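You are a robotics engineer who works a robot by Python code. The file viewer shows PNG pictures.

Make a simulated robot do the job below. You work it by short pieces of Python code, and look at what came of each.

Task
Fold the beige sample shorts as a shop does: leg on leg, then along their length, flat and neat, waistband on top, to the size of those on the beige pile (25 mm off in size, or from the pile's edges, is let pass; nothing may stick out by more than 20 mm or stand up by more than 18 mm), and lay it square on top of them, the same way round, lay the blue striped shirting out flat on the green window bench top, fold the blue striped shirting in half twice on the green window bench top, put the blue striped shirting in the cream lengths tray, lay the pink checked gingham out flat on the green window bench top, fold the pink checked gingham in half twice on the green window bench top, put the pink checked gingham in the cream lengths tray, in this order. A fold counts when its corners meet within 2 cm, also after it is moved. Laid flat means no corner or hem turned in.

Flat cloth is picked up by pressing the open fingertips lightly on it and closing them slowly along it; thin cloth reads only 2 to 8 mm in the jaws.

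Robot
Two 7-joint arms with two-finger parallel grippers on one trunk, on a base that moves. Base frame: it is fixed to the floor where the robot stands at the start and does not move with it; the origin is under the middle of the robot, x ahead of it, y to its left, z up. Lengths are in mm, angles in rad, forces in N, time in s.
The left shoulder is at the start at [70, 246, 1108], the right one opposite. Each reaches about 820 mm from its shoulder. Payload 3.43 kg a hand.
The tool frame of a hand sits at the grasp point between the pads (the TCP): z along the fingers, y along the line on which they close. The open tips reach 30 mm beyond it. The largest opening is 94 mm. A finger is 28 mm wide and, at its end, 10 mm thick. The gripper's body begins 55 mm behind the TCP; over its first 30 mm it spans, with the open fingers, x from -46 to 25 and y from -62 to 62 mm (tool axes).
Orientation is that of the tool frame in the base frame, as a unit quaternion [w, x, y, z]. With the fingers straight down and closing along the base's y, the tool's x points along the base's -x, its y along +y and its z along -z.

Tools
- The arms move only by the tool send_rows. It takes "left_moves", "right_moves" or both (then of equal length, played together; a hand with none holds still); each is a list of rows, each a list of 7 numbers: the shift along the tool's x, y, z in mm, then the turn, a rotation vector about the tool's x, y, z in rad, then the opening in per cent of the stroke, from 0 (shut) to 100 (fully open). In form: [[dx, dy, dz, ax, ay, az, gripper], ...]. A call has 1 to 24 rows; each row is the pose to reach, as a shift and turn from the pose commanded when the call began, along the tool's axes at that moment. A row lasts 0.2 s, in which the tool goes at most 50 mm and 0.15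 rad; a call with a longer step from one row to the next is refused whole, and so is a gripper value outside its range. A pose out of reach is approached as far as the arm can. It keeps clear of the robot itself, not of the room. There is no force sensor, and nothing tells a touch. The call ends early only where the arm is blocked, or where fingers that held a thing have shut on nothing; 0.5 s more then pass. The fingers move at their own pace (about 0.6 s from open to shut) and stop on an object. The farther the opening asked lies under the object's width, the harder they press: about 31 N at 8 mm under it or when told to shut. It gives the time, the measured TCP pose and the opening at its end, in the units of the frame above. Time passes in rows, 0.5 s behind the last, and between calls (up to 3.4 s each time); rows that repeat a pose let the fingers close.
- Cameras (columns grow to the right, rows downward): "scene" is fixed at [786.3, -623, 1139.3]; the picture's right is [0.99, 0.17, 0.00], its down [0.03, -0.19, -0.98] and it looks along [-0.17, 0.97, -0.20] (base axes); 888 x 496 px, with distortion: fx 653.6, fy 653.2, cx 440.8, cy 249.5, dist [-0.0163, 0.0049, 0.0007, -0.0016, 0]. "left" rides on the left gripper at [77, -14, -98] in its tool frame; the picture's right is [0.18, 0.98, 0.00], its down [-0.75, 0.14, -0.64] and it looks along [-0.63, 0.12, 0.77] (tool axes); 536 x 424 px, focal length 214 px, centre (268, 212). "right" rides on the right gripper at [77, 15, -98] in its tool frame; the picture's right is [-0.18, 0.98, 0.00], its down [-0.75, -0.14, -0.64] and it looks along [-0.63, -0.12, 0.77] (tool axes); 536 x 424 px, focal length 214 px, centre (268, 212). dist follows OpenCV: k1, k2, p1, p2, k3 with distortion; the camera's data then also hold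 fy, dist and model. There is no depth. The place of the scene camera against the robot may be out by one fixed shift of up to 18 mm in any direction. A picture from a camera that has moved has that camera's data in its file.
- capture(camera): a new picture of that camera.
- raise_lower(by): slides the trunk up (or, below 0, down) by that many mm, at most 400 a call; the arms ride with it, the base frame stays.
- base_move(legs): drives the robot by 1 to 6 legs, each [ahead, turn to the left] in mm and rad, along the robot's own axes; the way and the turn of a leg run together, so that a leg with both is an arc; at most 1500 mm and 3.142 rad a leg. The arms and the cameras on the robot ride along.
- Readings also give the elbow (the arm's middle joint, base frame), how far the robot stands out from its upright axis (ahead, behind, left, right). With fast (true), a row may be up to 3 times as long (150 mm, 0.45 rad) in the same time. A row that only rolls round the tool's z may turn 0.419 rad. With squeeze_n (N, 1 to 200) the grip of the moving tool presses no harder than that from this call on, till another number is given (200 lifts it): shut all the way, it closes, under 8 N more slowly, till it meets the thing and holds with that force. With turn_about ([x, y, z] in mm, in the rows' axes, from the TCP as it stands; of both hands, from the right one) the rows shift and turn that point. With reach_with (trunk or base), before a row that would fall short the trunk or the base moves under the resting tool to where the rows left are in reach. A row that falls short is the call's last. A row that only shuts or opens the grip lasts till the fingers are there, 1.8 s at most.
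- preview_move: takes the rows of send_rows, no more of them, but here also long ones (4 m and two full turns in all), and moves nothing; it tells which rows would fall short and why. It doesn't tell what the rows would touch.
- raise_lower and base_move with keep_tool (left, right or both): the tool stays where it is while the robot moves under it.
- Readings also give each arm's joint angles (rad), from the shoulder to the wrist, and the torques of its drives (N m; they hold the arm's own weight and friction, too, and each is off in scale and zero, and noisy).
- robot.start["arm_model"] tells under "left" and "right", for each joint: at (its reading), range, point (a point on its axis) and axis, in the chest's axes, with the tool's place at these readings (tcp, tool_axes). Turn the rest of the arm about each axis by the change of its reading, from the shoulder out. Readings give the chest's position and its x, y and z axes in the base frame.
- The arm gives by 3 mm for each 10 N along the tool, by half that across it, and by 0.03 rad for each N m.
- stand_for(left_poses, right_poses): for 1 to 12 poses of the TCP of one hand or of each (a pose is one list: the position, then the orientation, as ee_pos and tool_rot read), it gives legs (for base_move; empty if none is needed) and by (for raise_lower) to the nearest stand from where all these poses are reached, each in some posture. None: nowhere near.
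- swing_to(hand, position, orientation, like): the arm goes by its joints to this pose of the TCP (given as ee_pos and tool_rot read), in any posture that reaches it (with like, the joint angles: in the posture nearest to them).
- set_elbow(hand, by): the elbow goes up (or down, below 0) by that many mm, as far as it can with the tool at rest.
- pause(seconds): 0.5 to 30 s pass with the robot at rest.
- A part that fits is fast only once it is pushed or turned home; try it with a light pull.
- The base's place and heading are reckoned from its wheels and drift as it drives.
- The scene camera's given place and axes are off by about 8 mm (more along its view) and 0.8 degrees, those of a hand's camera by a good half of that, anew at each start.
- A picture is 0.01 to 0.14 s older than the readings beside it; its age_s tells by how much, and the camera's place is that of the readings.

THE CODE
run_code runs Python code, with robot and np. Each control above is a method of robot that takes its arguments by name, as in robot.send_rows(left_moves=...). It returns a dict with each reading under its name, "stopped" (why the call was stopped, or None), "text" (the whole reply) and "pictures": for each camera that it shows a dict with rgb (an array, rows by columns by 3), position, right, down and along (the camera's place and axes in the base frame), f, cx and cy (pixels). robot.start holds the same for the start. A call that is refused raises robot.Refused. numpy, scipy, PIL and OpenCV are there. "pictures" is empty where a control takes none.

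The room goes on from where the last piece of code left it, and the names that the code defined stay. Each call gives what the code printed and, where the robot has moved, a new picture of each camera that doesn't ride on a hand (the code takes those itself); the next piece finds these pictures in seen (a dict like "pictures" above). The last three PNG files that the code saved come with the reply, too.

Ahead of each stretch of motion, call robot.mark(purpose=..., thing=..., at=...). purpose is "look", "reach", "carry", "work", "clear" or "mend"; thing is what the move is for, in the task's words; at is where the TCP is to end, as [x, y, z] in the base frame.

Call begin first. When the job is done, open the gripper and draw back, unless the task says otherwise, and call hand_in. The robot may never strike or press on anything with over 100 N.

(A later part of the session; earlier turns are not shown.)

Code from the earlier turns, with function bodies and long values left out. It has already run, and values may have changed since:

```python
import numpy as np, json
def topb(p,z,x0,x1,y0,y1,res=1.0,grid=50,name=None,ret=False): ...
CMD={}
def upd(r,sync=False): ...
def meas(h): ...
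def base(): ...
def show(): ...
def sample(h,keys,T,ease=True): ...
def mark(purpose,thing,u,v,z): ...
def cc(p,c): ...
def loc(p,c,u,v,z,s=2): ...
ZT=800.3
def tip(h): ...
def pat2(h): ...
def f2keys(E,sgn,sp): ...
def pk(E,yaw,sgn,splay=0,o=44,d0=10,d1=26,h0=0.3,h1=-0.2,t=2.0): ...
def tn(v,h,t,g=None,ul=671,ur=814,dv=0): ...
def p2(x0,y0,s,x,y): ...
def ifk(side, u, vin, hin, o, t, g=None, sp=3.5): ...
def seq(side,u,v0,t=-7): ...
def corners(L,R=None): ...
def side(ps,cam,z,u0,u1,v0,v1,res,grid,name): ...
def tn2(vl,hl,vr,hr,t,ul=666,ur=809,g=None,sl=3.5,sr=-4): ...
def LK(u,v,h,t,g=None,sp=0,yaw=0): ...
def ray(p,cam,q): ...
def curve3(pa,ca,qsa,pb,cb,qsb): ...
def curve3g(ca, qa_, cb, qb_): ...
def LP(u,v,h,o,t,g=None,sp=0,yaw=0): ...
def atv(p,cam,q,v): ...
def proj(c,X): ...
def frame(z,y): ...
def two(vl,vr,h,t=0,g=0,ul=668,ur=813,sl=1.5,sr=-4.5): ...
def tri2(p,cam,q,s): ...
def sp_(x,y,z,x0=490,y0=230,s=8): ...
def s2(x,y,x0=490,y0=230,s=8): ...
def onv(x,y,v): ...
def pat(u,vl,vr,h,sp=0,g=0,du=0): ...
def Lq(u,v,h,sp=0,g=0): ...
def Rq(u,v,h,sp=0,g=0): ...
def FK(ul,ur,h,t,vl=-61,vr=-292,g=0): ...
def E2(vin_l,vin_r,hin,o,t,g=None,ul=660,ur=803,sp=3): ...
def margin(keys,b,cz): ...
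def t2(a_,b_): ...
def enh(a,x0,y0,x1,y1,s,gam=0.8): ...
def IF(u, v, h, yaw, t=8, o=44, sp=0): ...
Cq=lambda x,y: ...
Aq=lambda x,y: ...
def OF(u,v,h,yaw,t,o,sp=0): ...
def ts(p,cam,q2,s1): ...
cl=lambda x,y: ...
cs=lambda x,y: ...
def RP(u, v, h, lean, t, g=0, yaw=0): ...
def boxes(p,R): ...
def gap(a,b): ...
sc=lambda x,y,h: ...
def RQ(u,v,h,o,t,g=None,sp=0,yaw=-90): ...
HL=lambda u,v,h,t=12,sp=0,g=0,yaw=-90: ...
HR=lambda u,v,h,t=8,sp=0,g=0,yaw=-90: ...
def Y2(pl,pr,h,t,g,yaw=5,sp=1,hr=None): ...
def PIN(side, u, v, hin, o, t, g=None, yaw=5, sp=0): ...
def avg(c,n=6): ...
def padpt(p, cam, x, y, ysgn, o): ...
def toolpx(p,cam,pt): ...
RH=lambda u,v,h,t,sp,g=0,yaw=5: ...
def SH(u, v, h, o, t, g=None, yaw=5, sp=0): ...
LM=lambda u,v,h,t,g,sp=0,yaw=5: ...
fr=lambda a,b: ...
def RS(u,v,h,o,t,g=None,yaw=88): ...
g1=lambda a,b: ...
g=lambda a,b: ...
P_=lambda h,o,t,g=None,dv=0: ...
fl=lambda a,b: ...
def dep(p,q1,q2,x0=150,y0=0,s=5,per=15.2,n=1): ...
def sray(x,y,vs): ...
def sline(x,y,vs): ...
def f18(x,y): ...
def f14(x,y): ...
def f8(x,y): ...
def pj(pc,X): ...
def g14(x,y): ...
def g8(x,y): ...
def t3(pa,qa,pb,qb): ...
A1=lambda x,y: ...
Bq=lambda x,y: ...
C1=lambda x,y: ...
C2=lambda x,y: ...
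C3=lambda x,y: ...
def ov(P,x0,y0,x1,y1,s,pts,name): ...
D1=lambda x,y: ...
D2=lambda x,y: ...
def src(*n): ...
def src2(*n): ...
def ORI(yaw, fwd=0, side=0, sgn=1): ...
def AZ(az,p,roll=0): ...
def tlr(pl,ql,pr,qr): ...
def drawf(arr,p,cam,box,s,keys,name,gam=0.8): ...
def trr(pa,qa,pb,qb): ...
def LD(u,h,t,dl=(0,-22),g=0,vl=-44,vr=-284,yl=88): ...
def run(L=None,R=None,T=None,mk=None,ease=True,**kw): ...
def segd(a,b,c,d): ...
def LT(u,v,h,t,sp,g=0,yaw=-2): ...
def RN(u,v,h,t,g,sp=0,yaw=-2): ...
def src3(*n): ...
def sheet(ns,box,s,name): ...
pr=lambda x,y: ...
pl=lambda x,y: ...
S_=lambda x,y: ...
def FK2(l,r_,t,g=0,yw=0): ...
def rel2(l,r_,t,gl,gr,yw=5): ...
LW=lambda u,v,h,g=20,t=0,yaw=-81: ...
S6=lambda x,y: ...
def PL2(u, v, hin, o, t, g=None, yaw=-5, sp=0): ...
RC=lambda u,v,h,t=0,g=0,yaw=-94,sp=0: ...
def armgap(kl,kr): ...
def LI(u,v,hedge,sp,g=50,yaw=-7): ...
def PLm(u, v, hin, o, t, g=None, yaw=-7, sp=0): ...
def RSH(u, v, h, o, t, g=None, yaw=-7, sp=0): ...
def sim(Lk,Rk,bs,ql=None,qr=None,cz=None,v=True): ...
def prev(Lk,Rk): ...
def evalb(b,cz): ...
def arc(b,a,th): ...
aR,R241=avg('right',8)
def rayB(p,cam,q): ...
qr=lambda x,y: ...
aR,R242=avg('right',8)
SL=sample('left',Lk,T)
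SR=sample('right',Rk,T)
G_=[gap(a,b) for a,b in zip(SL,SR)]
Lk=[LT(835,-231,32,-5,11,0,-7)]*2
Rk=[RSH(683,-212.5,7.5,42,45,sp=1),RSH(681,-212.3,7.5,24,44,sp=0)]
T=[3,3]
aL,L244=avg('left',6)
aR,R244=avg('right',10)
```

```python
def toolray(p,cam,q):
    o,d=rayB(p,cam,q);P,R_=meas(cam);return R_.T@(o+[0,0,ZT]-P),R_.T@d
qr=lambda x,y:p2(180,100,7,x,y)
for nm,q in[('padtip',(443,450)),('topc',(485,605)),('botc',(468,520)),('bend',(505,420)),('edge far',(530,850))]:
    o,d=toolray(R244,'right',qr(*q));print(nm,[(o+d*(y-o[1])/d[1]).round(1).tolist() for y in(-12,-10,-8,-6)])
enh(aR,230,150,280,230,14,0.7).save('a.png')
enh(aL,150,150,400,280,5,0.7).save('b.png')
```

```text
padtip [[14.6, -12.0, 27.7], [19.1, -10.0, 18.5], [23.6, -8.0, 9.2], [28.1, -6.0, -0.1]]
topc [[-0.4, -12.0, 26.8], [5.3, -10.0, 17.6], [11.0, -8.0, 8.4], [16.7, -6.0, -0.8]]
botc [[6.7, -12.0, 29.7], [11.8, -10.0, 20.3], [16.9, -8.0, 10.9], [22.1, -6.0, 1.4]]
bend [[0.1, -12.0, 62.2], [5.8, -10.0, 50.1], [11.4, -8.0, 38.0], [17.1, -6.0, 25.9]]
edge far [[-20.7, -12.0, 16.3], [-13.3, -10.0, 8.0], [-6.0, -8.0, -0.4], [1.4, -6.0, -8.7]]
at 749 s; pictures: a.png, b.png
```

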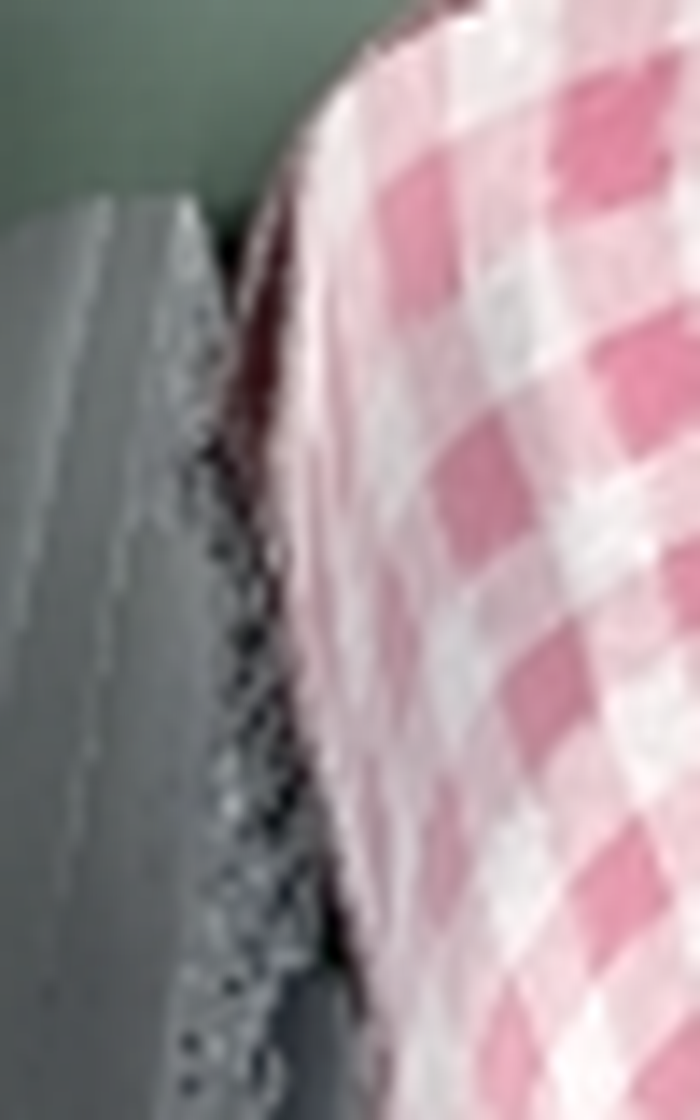

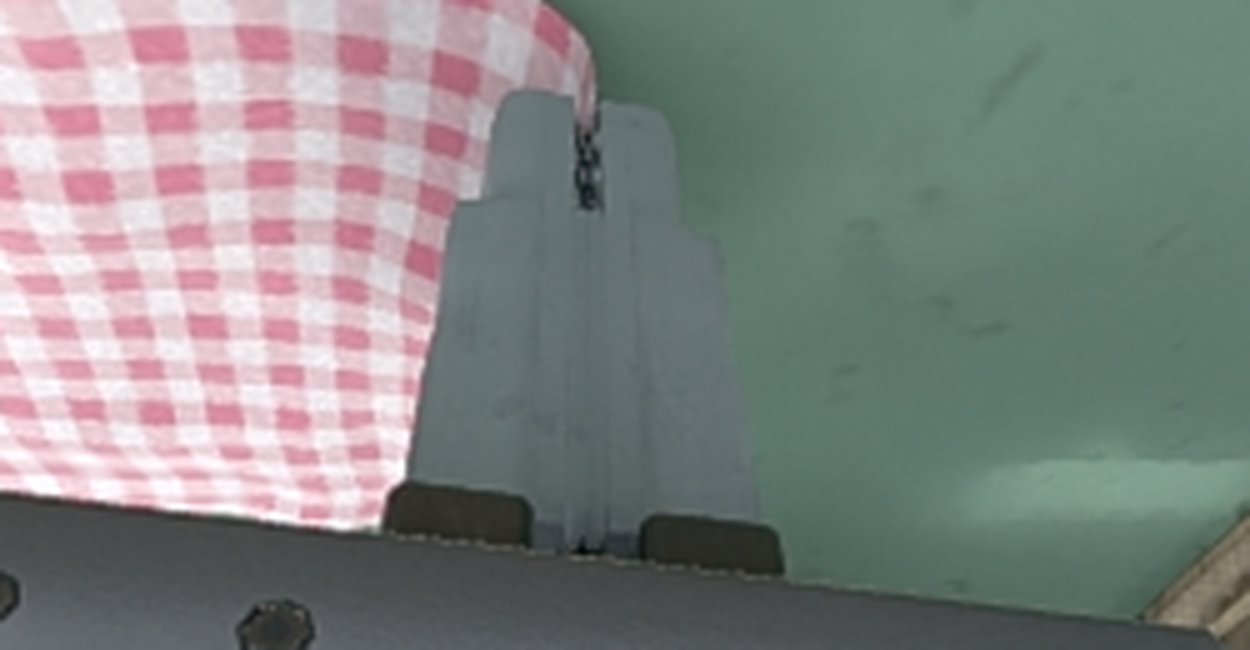

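```python
Lk=[LT(835,-231,32,-5,11,0,-7)]*3
Rk=[RSH(681.5,-211.3,7.6,13,43),RSH(681.5,-211.3,8.2,4,43,g=0),RSH(681.5,-211.3,8.2,4,43,g=0)]
T=[2,2,2]
r=run(L=Lk,R=Rk,T=T,mk='reach',ease=False)
print(tip('left'),tip('right'))
aR,R245=avg('right',10)
enh(aR,0,0,536,300,2,0.7).save('a.png');enh(aR,200,120,320,240,9,0.7).save('b.png')
```

```text
rows 6 {'left': [0.0, 0.0], 'right': [2.119, 0.009]}
every row is in reach
rows 6 {'left': [0.0, 0.0], 'right': [2.119, 0.009]}
t 749.8 stopped None base [ 364.4 -128.4   -1.3] chest z 1102.6
left [ 839.8 -228.7  862.4] err [-1.2  0.5  0.8] rot err [-0.2 -0.1  0.1] open 1.9 q [1.83, -0.08, 1.04, 1.19, -0.46, -1.45, -1.8] elbow [ 721.   59. 1161.]
right [ 678.3 -230.   832.7] err [-0.8  0.2  0.9] rot err [ 0.3  0.  -0.2] open 2.4 q [1.31, 1.29, 1.32, 2.46, -1.55, -0.69, 1.34] elbow [ 524. -650. 1067.]
[ 833.8 -230.6   32.8] [ 680.9 -209.6   10.6]
at 750 s; pictures: scene, a.png, b.png
```

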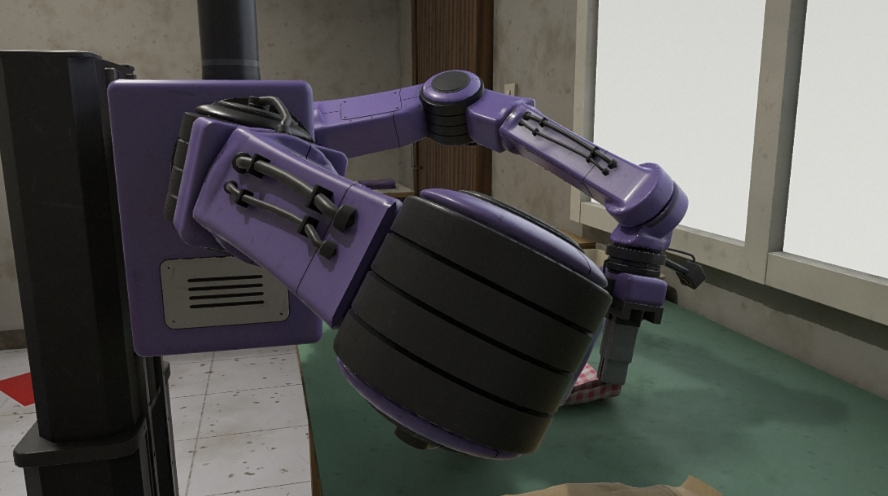

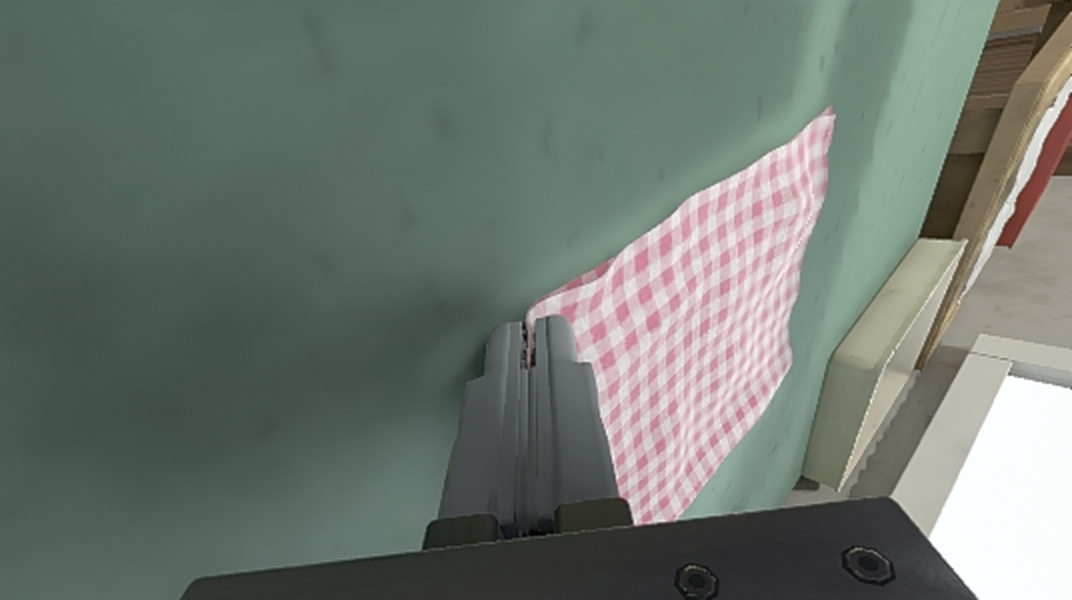

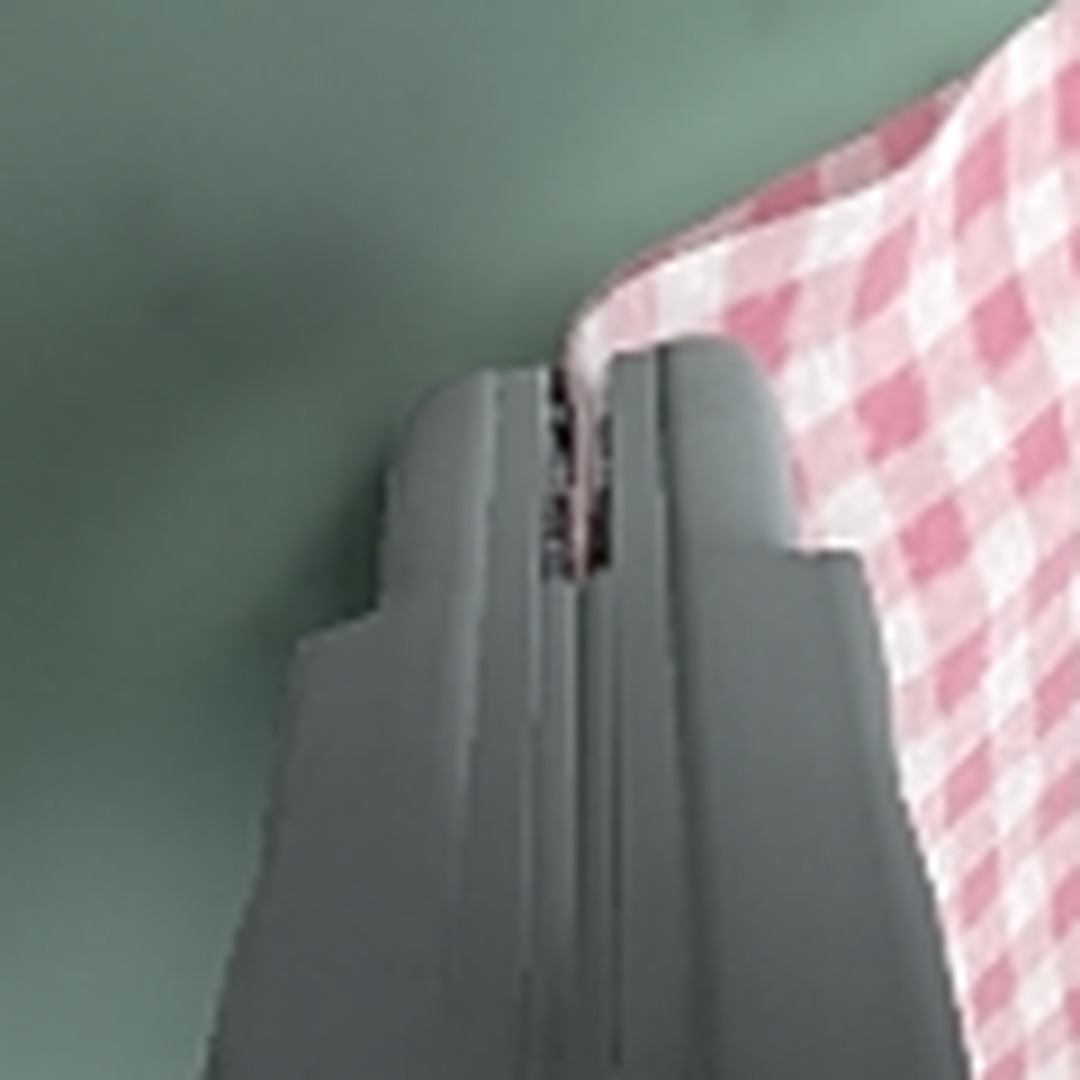

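```python
o,d=toolray(R245,'right',p2(200,120,9,583,580));print('top corner',(o+d*(0.3-o[1])/d[1]).round(1))
Lk=[LT(836,-211,50,-5,11,0,-7),LT(839.5,-172,84,-6,11,0,-7),LT(843,-120,112,-8,11,0,-7)]
Rk=[RN(683.5,-192,36,27,0,1,-7),RN(686.5,-155,76,9,0,6,-7),RN(690,-103,104,-8,0,9,-7)]
T=[3,3,3]
sim(Lk,Rk,[base()]*3)
print([round(np.linalg.norm((a[0]+30*a[1][:,2])-(b[0]+30*b[1][:,2])),1) for a,b in zip(Lk,Rk)])
r=run(L=Lk,R=Rk,T=T,mk='work')
print(tip('left'),tip('right'))
aS,S246=avg('scene',4);aL,L246=avg('left',4);aR,R246=avg('right',4)
enh(aS,400,220,720,450,4).save('a.png');enh(aL,0,0,536,300,2).save('b.png');enh(aR,0,0,536,300,2).save('c.png')
```

```text
top corner [11.2  0.3  7.5]
b [ 364. -128.   -1.] gap 80 arm 220 L [ 1.87 -0.02  1.05  1.25 -0.45 -1.47 -1.8 ] 0 R [ 1.54  1.03  1.33  2.48 -1.51 -1.11  1.87] 0
b [ 364. -128.   -1.] gap 86 arm 210 L [ 1.95  0.12  1.07  1.38 -0.42 -1.5  -1.81] 0 R [ 1.85  0.57  1.32  2.35 -1.21 -1.44  2.3 ] 0
b [ 364. -128.   -1.] gap 91 arm 179 L [ 2.02  0.3   1.07  1.51 -0.41 -1.53 -1.86] 0 R [ 2.02  0.11  1.33  2.02 -0.82 -1.69  2.41] 0
[np.float64(154.3), np.float64(154.1), np.float64(154.1)]
rows 9 {'left': [23.085, 0.014], 'right': [25.727, 0.116]}
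every row is in reach
rows 9 {'left': [23.085, 0.014], 'right': [25.727, 0.116]}
t 752.2 stopped None base [ 364.4 -128.4   -1.3] chest z 1101.0
left [ 847.7 -117.   941.6] err [-1.5 -0.4  0.1] rot err [-0.  -0.1 -0.2] open 1.9 q [2.02, 0.31, 1.07, 1.52, -0.41, -1.53, -1.85] elbow [ 704.  173. 1212.]
right [684.2 -98.2 934.2] err [-1.6  0.1  0.6] rot err [ 0.3 -0.1 -0.1] open 2.4 q [1.97, 0.12, 1.37, 2.02, -0.83, -1.75, 2.46] elbow [ 698. -390. 1210.]
[ 841.5 -120.4  112.1] [ 688.4 -102.7  104.5]
at 752 s; pictures: scene, a.png, b.png, c.png
```

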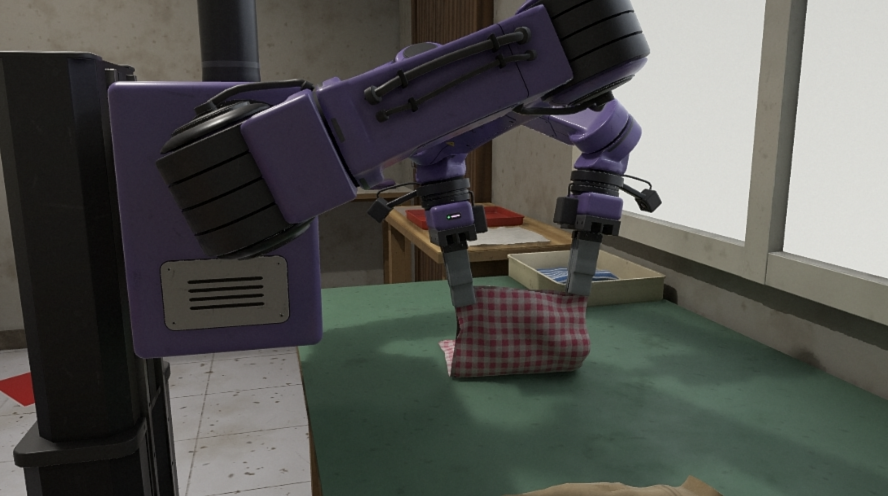

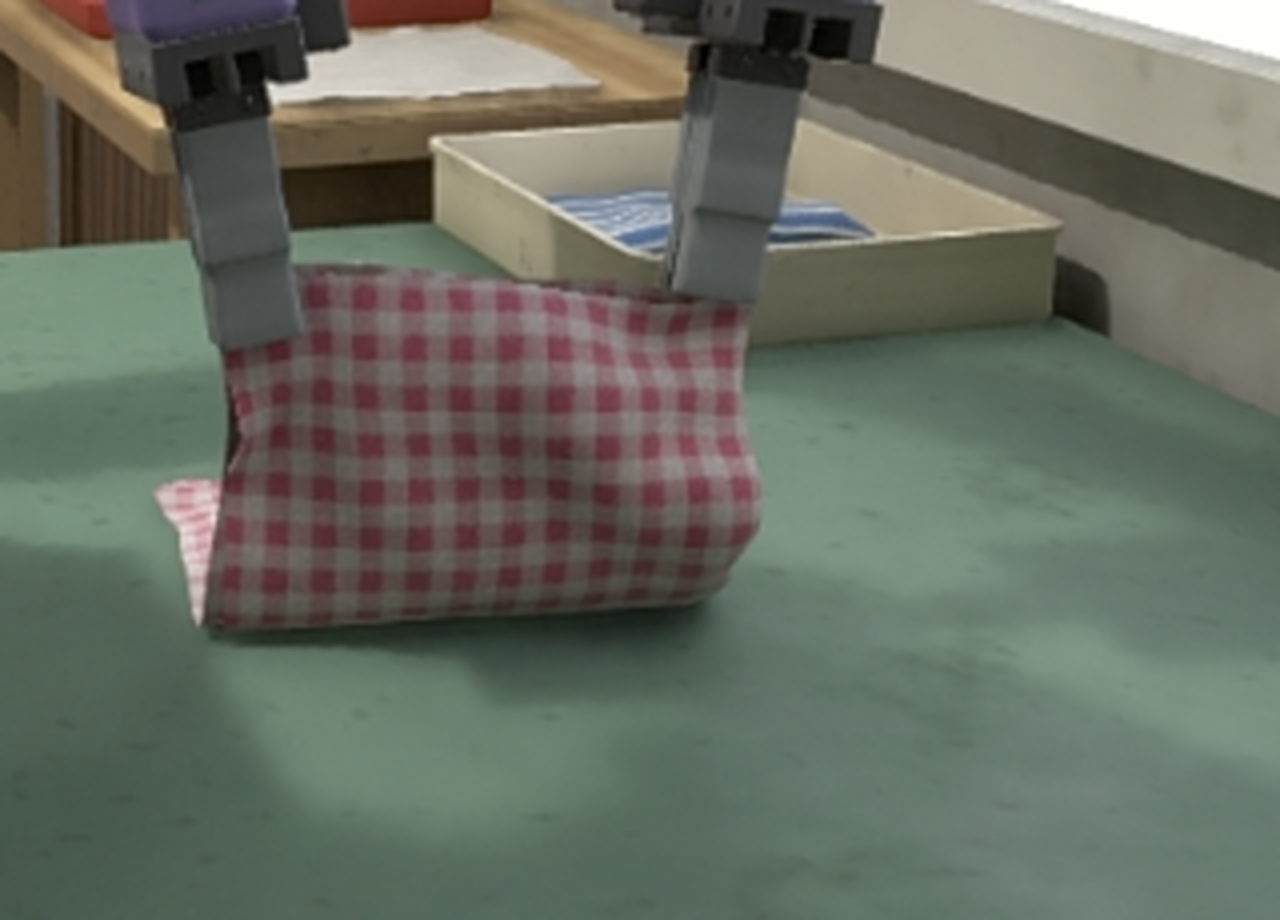

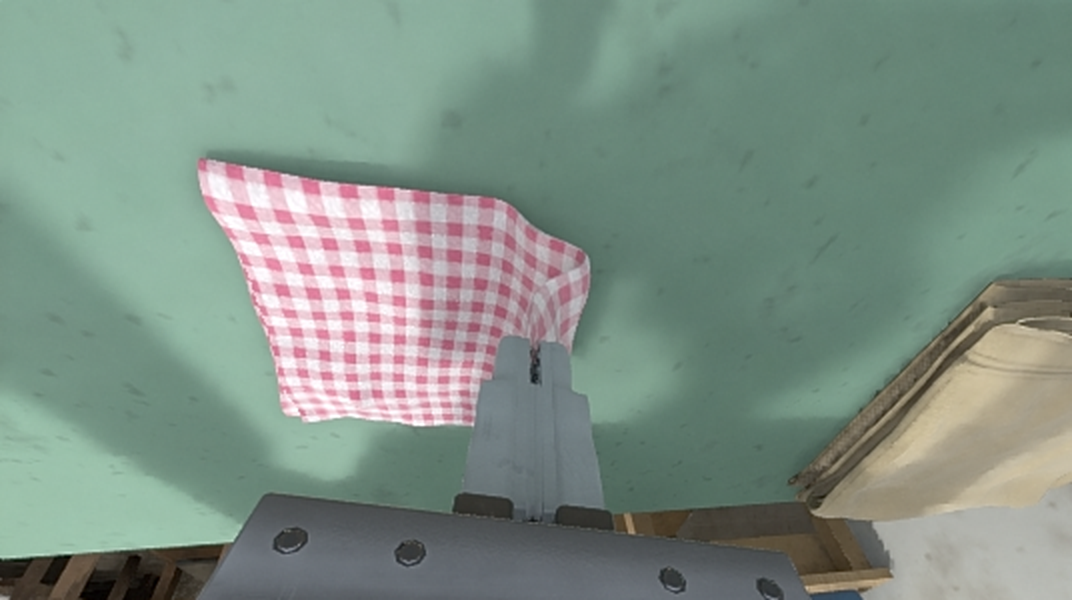

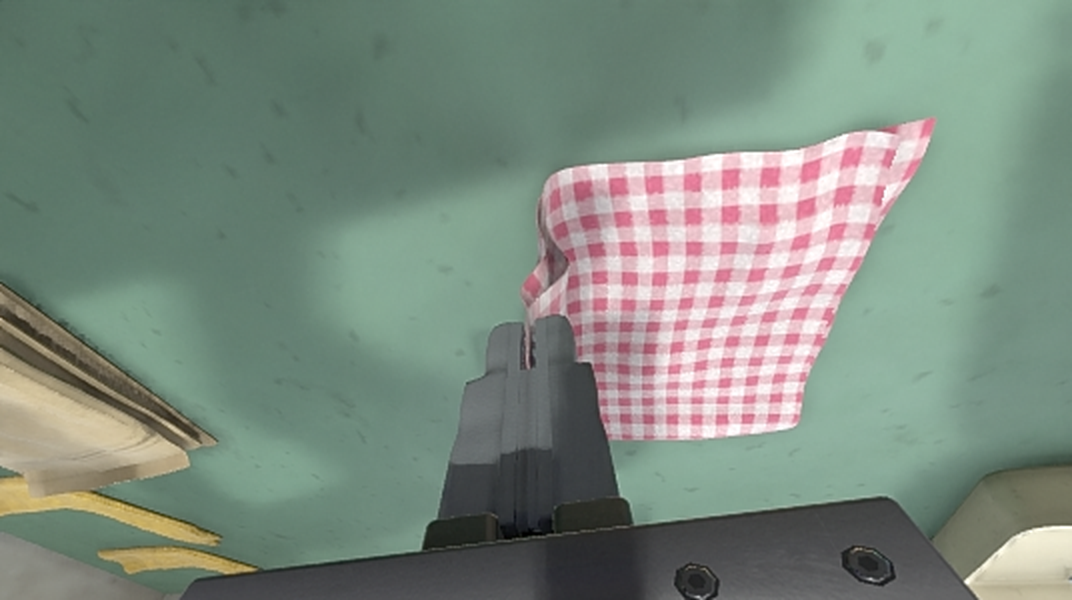

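```python
aL,L246=avg('left',10);aR,R246=avg('right',10);aS,S246=avg('scene',8)
enh(aR,400,45,480,115,14).save('a.png');enh(aL,125,175,195,225,16).save('b.png');enh(aS,430,332,470,362,24).save('c.png')
```

```text
at 752 s; pictures: a.png, b.png, c.png
```

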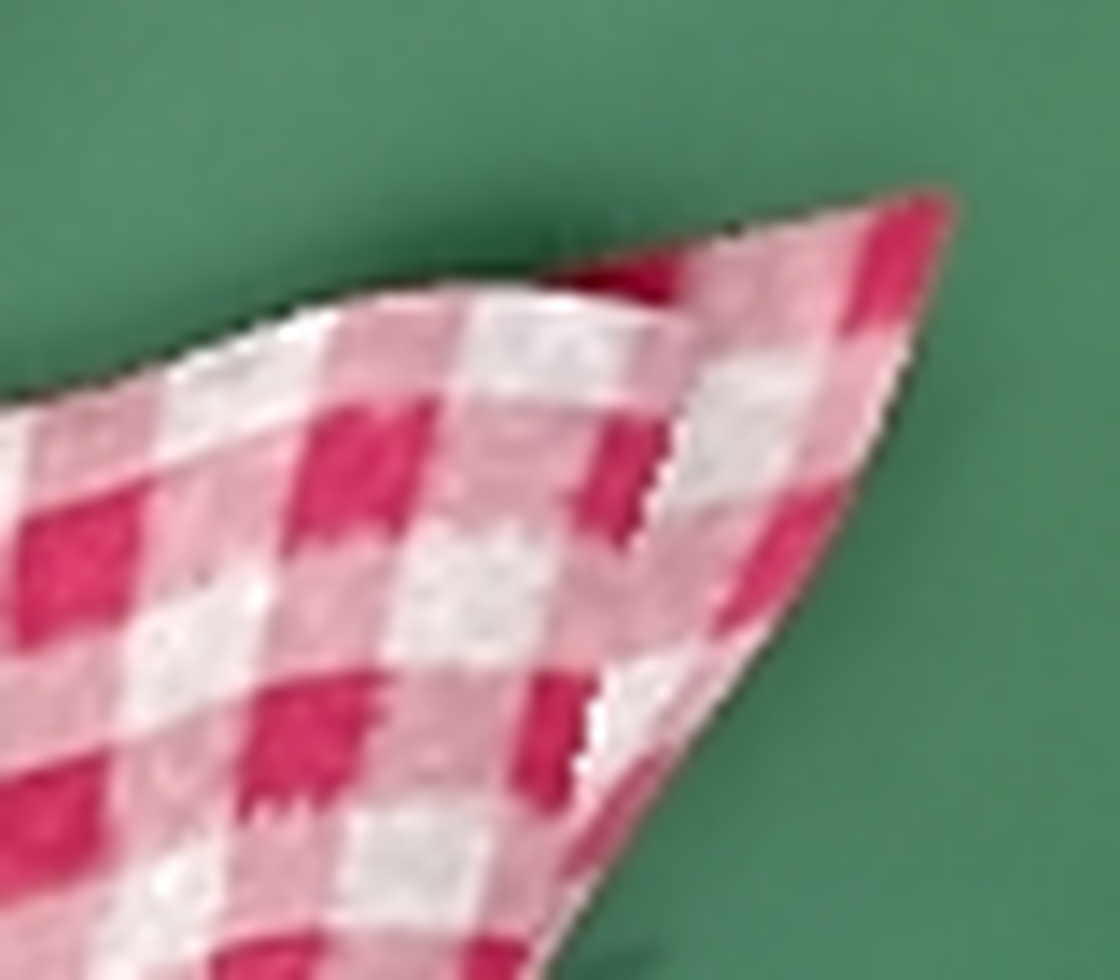

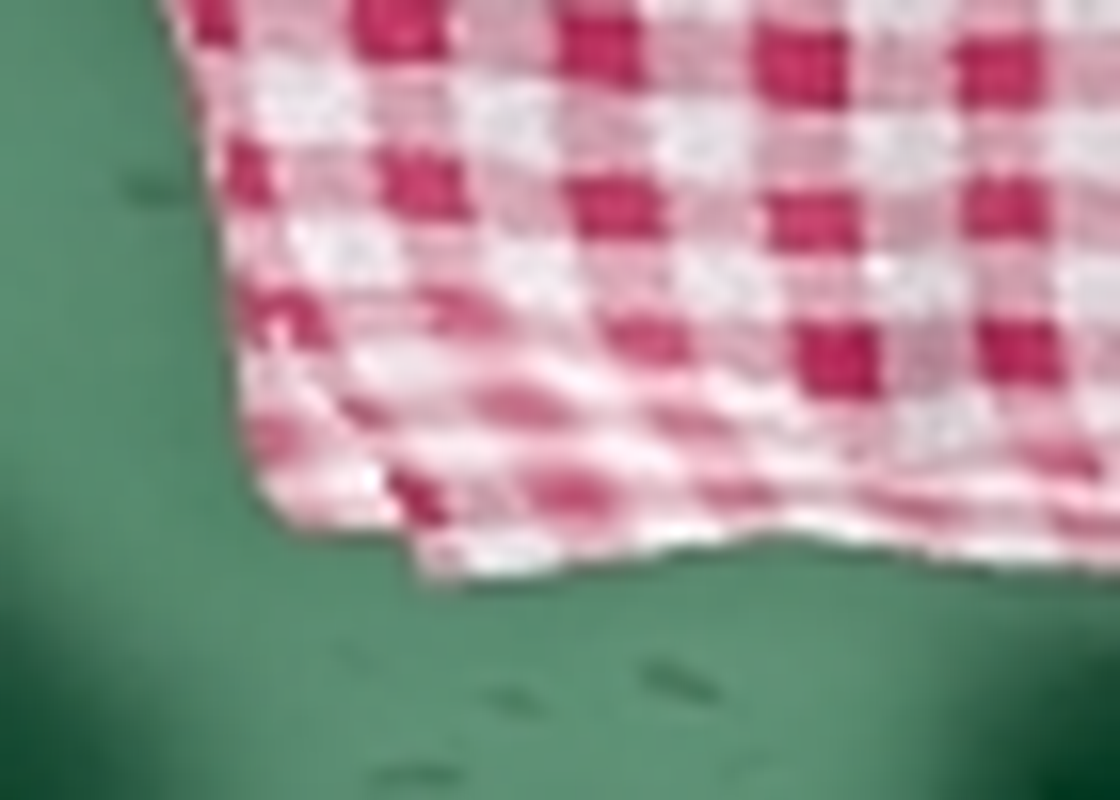

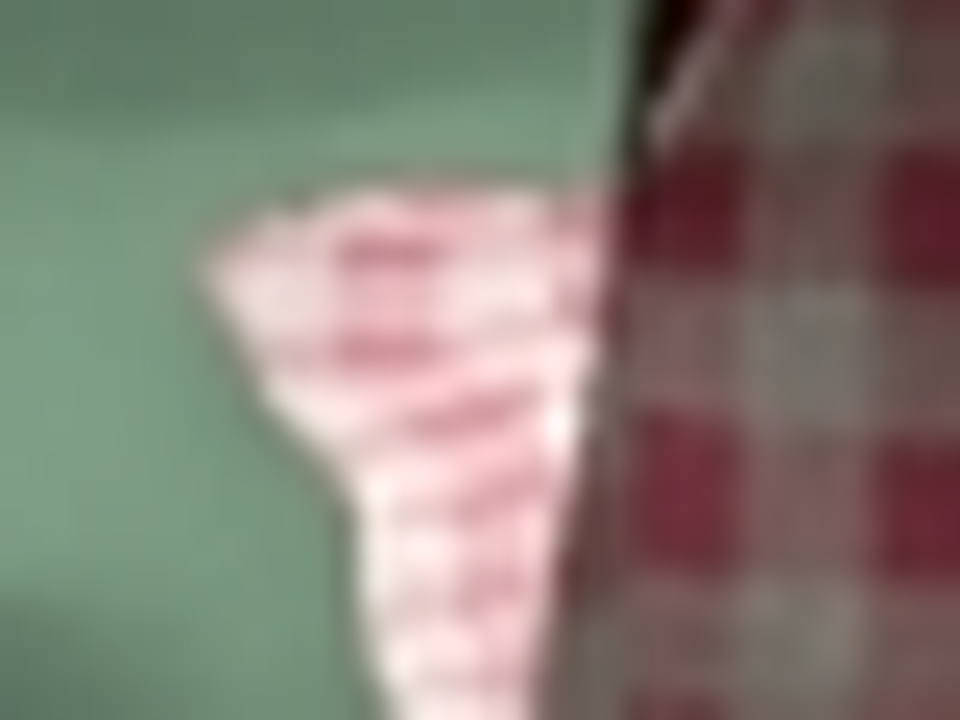

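```python
qr=lambda x,y:p2(400,45,14,x,y);ql=lambda x,y:p2(125,175,16,x,y)
print('FL',tlr(L246,ql(420,582),R246,qr(695,322)), ts(R246,'right',qr(695,322),(430+205/24-.5,332+265/24-.5)))
print('NL',tlr(L246,ql(290,527),R246,qr(958,190)))
for z in(2,5,8): print(z,loc(R246,'right',*qr(958,190),ZT+z),loc(L246,'left',*ql(290,527),ZT+z))
print('tube',tlr(L246,(200,158),R246,(799,427)))
topb(cc(R246,'right'),ZT+5,640,900,-160,80,0.25,20,'a');topb(cc(L246,'left'),ZT+5,640,900,-160,80,0.25,20,'b')
```

```text
FL (array([692.3,  30.6,   7.6]), [1.1, 1.1]) (array([687. ,  27.5,  11. ]), [3.3, 3.3])
NL (array([6.921e+02, 4.450e+01, 2.000e-01]), [0.5, 0.5])
2 [691.2  43.  802.3] [693.9  44.  802.3]
5 [689.9  41.4 805.3] [697.5  41.9 805.3]
8 [688.7  39.8 808.3] [701.   39.8 808.3]
tube (array([868.7,  16.3,   2.1]), [2.9, 2.9])
at 752 s; pictures: a.png, b.png
```

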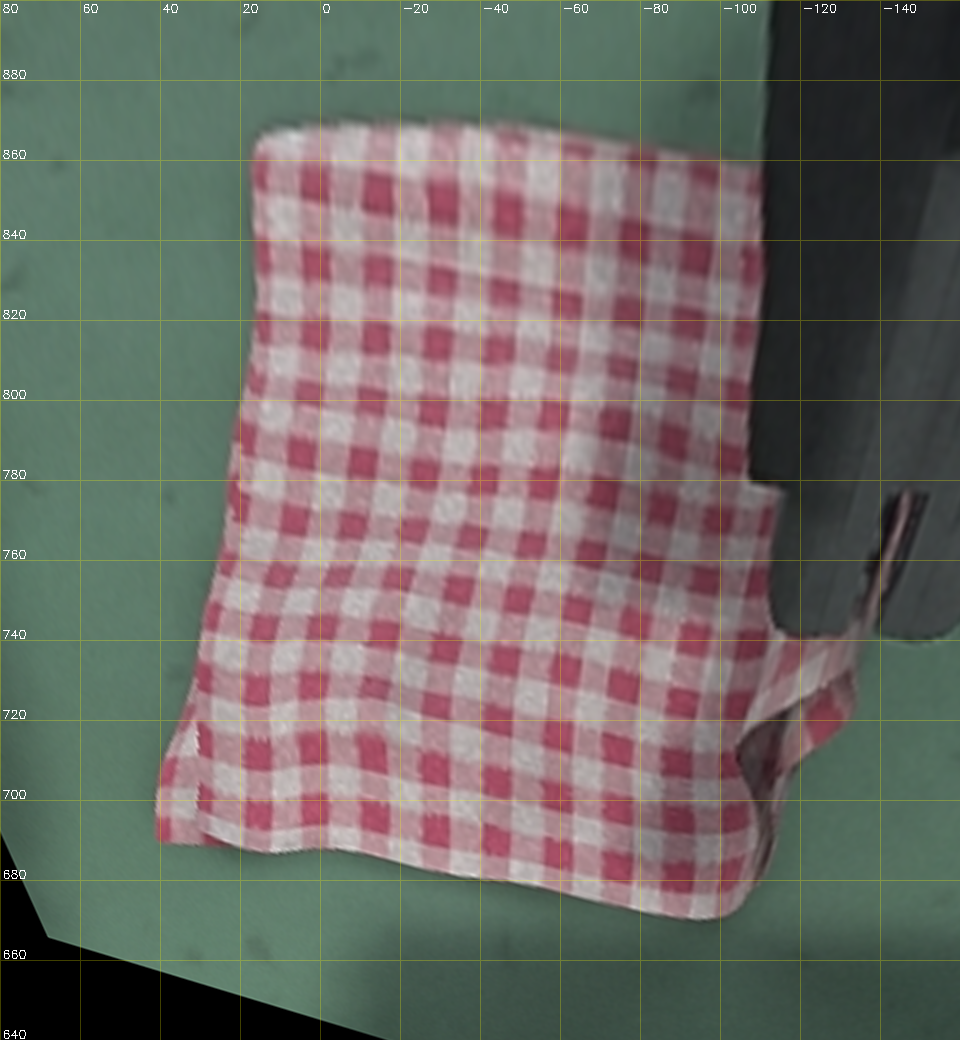

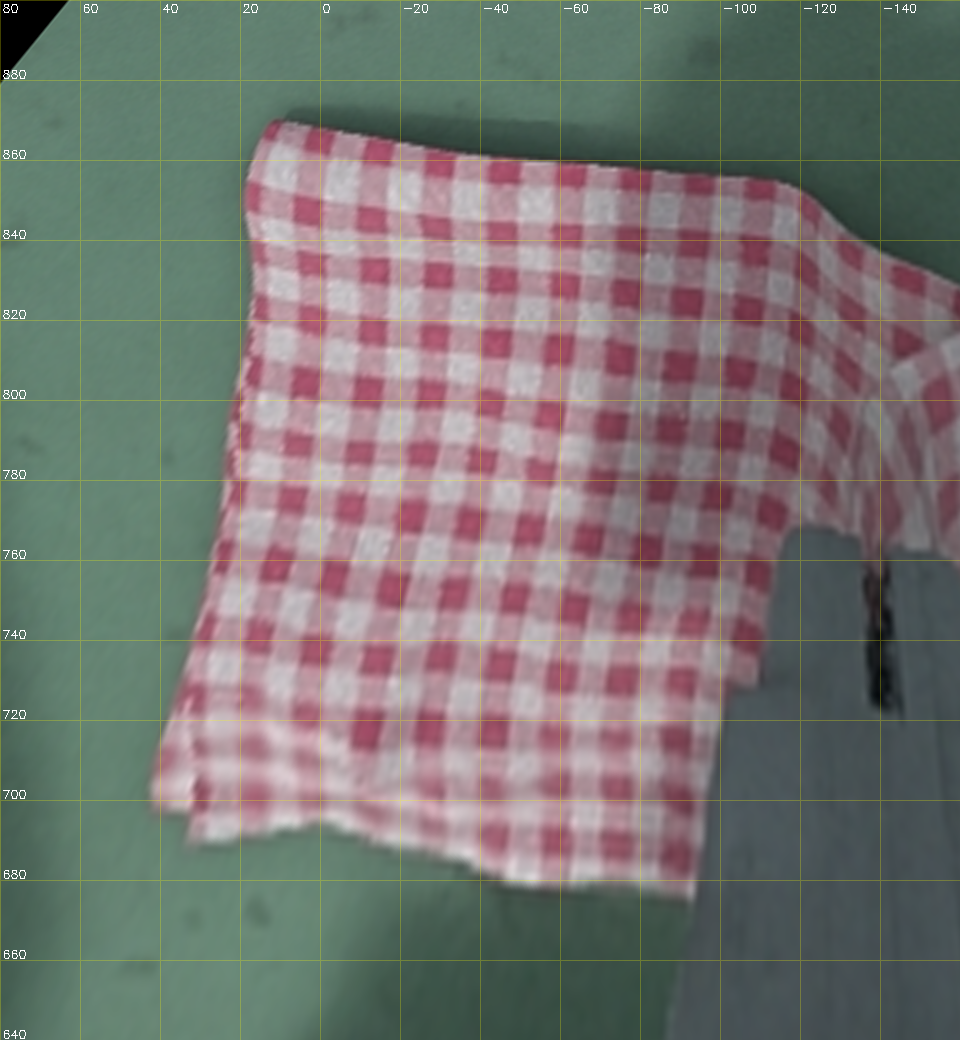

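```python
kL,kR=[list(CMD[h]) for h in('left','right')]
mark('work','pink checked gingham',766,-110,ZT+138)
r=robot.base_move(legs=[[50,0.24]],keep_tool='both');upd(r,True);CMD['left'][2]=0.;CMD['right'][2]=0.;print(r['stopped']);show()
print(tip('left'),tip('right'))
Lk=[LT(848,-66,92,-16,11,0,-7),LT(852,-26,58,-26,11,0,-7)]
Rk=[RN(697,-50,86,-17,0,10,-7),RN(701,-11,54,-27,0,10,-7)]
sim(Lk+[LT(854,0,18,-28,11,0,-7)],Rk+[RN(704,15,14,-28,0,10,-7)],[base()]*3)
r=prev(Lk+[LT(854,0,18,-28,11,0,-7)],Rk+[RN(704,15,14,-28,0,10,-7)])
```

```text
None
t 755.3 stopped None base [ 415.4 -124.3   12.4] chest z 1101.9
left [ 847.4 -115.6  941.8] err [0. 0. 0.] rot err [0. 0. 0.] open 1.9 q [2.0, 0.02, 1.16, 1.43, -0.37, -1.54, -1.87] elbow [ 696.  169. 1211.]
right [683.7 -98.3 934. ] err [0. 0. 0.] rot err [0. 0. 0.] open 2.4 q [2.07, 0.3, 1.33, 2.32, -0.79, -1.68, 2.74] elbow [ 795. -354. 1233.]
[ 841.3 -119.   112.3] [ 688.  -102.9  104.4]
b [ 415. -124.   12.] gap 90 arm 165 L [ 1.92  0.25  1.16  1.55 -0.45 -1.44 -2.03] 0 R [ 2.03  0.01  1.28  2.   -0.65 -1.79  2.71] 0
b [ 415. -124.   12.] gap 90 arm 150 L [ 1.78  0.44  1.17  1.58 -0.48 -1.36 -2.25] 0 R [ 1.95 -0.25  1.19  1.66 -0.51 -1.93  2.66] 0
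b [ 415. -124.   12.] gap 89 arm 146 L [ 1.69  0.5   1.15  1.55 -0.52 -1.33 -2.37] 0 R [ 1.83 -0.37  1.13  1.48 -0.55 -1.93  2.62] 0
every row is in reach
at 755 s; pictures: scene
```

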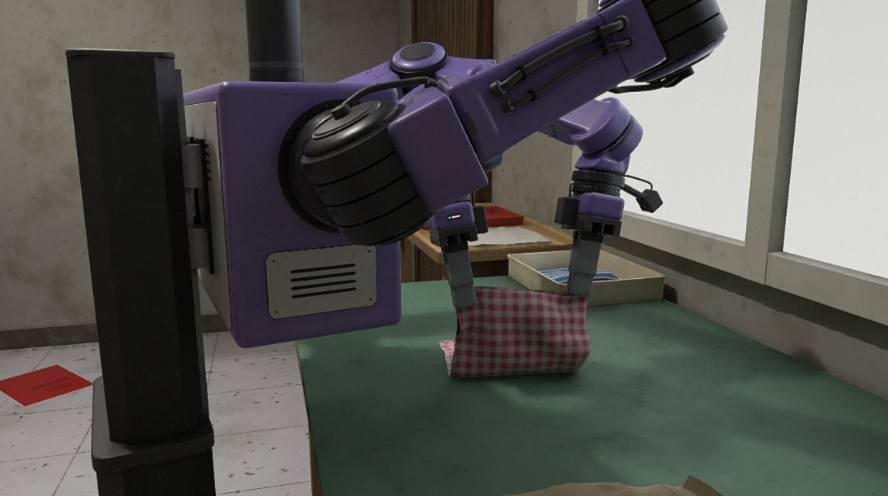

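```python
r=run(L=Lk,R=Rk,T=[3,3],mk='work')
print(tip('left'),tip('right'))
aS,S247=avg('scene',4);aL,L247=avg('left',8);aR,R247=avg('right',8)
enh(aS,400,250,660,410,5).save('a.png');enh(aL,0,0,536,300,2).save('b.png');enh(aR,0,0,536,300,2).save('c.png')
```

```text
rows 6 {'left': [22.576, 0.067], 'right': [22.747, 0.067]}
every row is in reach
rows 6 {'left': [22.576, 0.067], 'right': [22.747, 0.067]}
t 757.1 stopped None base [ 415.4 -124.3   12.4] chest z 1101.7
left [859.  -13.3 885.1] err [-0.2  0.5  0.3] rot err [-0.2 -0.1  0.1] open 1.9 q [1.78, 0.44, 1.16, 1.58, -0.47, -1.36, -2.26] elbow [ 671.  286. 1149.]
right [697.5   3.  881. ] err [0.  0.  0.4] rot err [ 0.2 -0.1 -0.2] open 2.4 q [1.96, -0.26, 1.18, 1.66, -0.51, -1.92, 2.65] elbow [ 764. -198. 1196.]
[851.8 -25.6  58.4] [701.  -10.9  54.3]
at 757 s; pictures: scene, a.png, b.png, c.png
```

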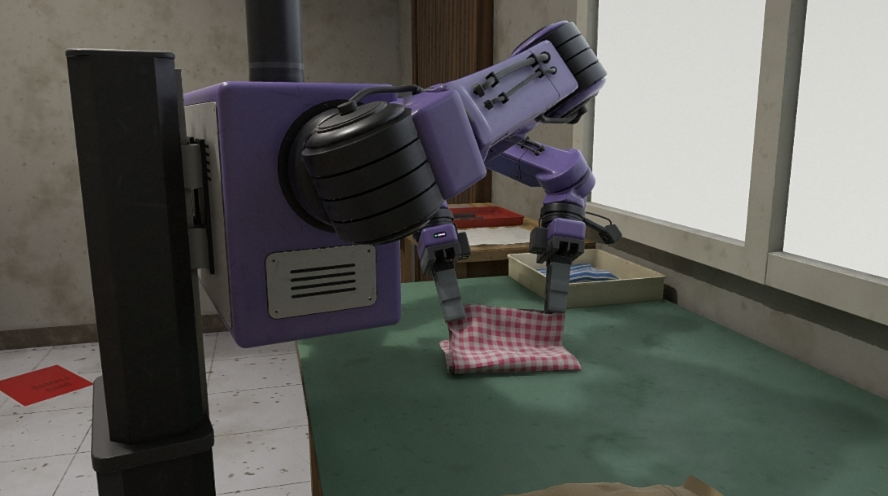

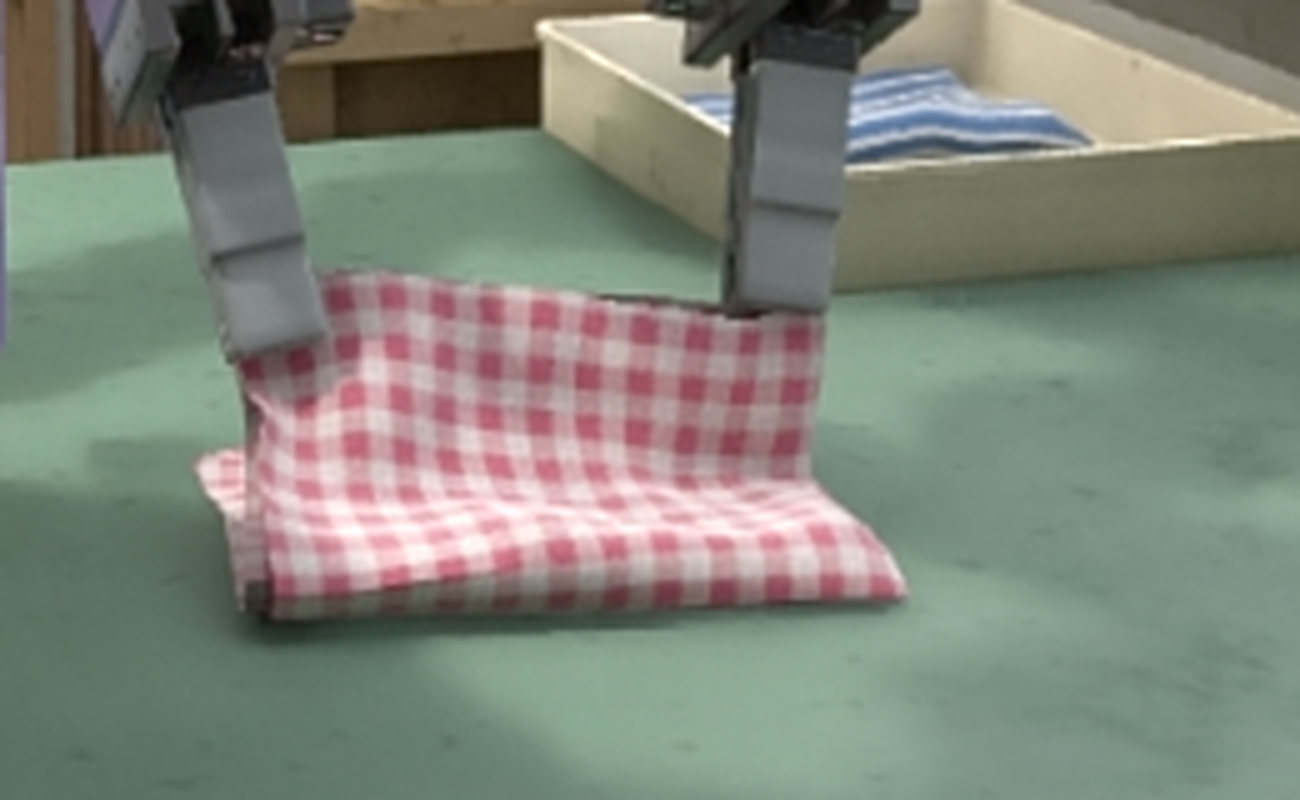

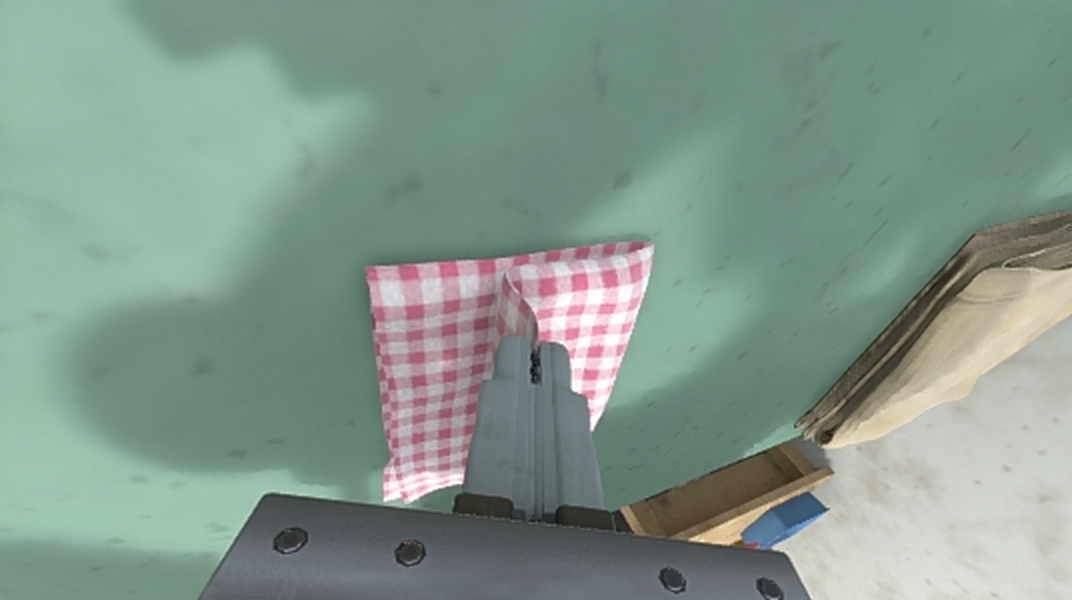

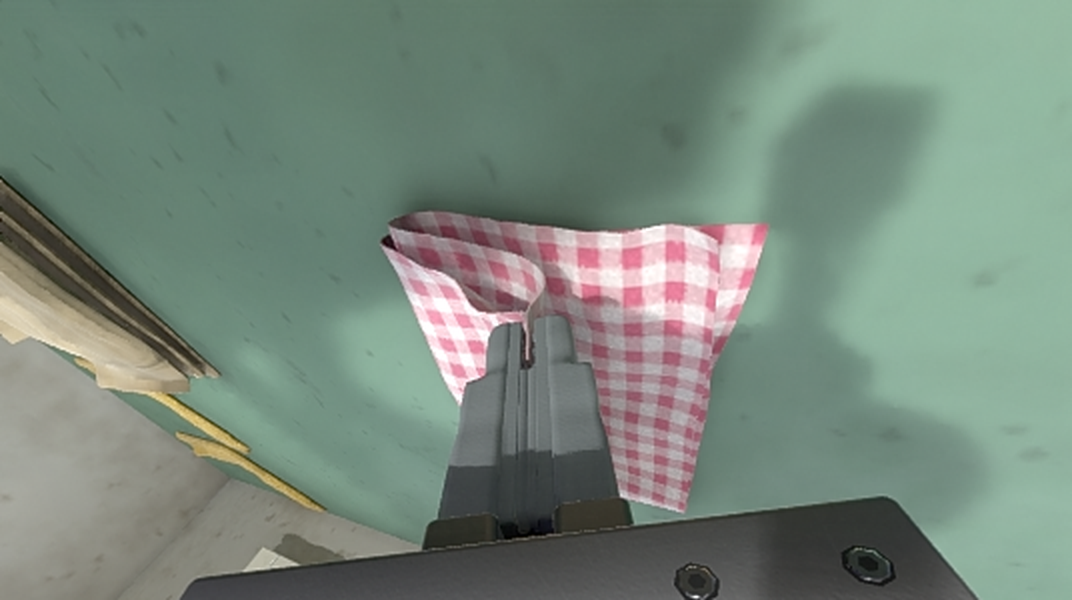

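```python
topb(cc(R247,'right'),ZT+5,640,900,-160,80,0.25,20,'a');topb(cc(L247,'left'),ZT+5,640,900,-160,80,0.25,20,'b')
print('tubeL',tlr(L247,(366,267),R247,(685,511)))
print('ridge far',ts(L247,'left',(653,243),(400+908/5-.5,250+597/5-.5)))
print('ridge near top',ts(R247,'right',(382,241),(400+272/5-.5,250+598/5-.5)),'in',ts(R247,'right',(390,222),(400+250/5-.5,250+590/5-.5)))
print('FL',tlr(L247,(405,502),R247,(719,243)),'NL',tlr(L247,(384,500),R247,(768,224)))
enh(aR,180,90,400,200,6,0.7).save('c.png')
```

```text
tubeL (array([868.9,  15.8,   3.5]), [0.0, 0.0])
ridge far (array([ 854.9, -115.6,    3.5]), [0.0, 0.0])
ridge near top (array([676.2, -96.1,  15.5]), [1.2, 1.2]) in (array([670.9, -87.9,  14.5]), [0.2, 0.2])
FL (array([692.8,  33.8,   6.2]), [0.6, 0.6]) NL (array([691.6,  46.4,  -1.1]), [0.5, 0.5])
at 757 s; pictures: a.png, b.png, c.png
```

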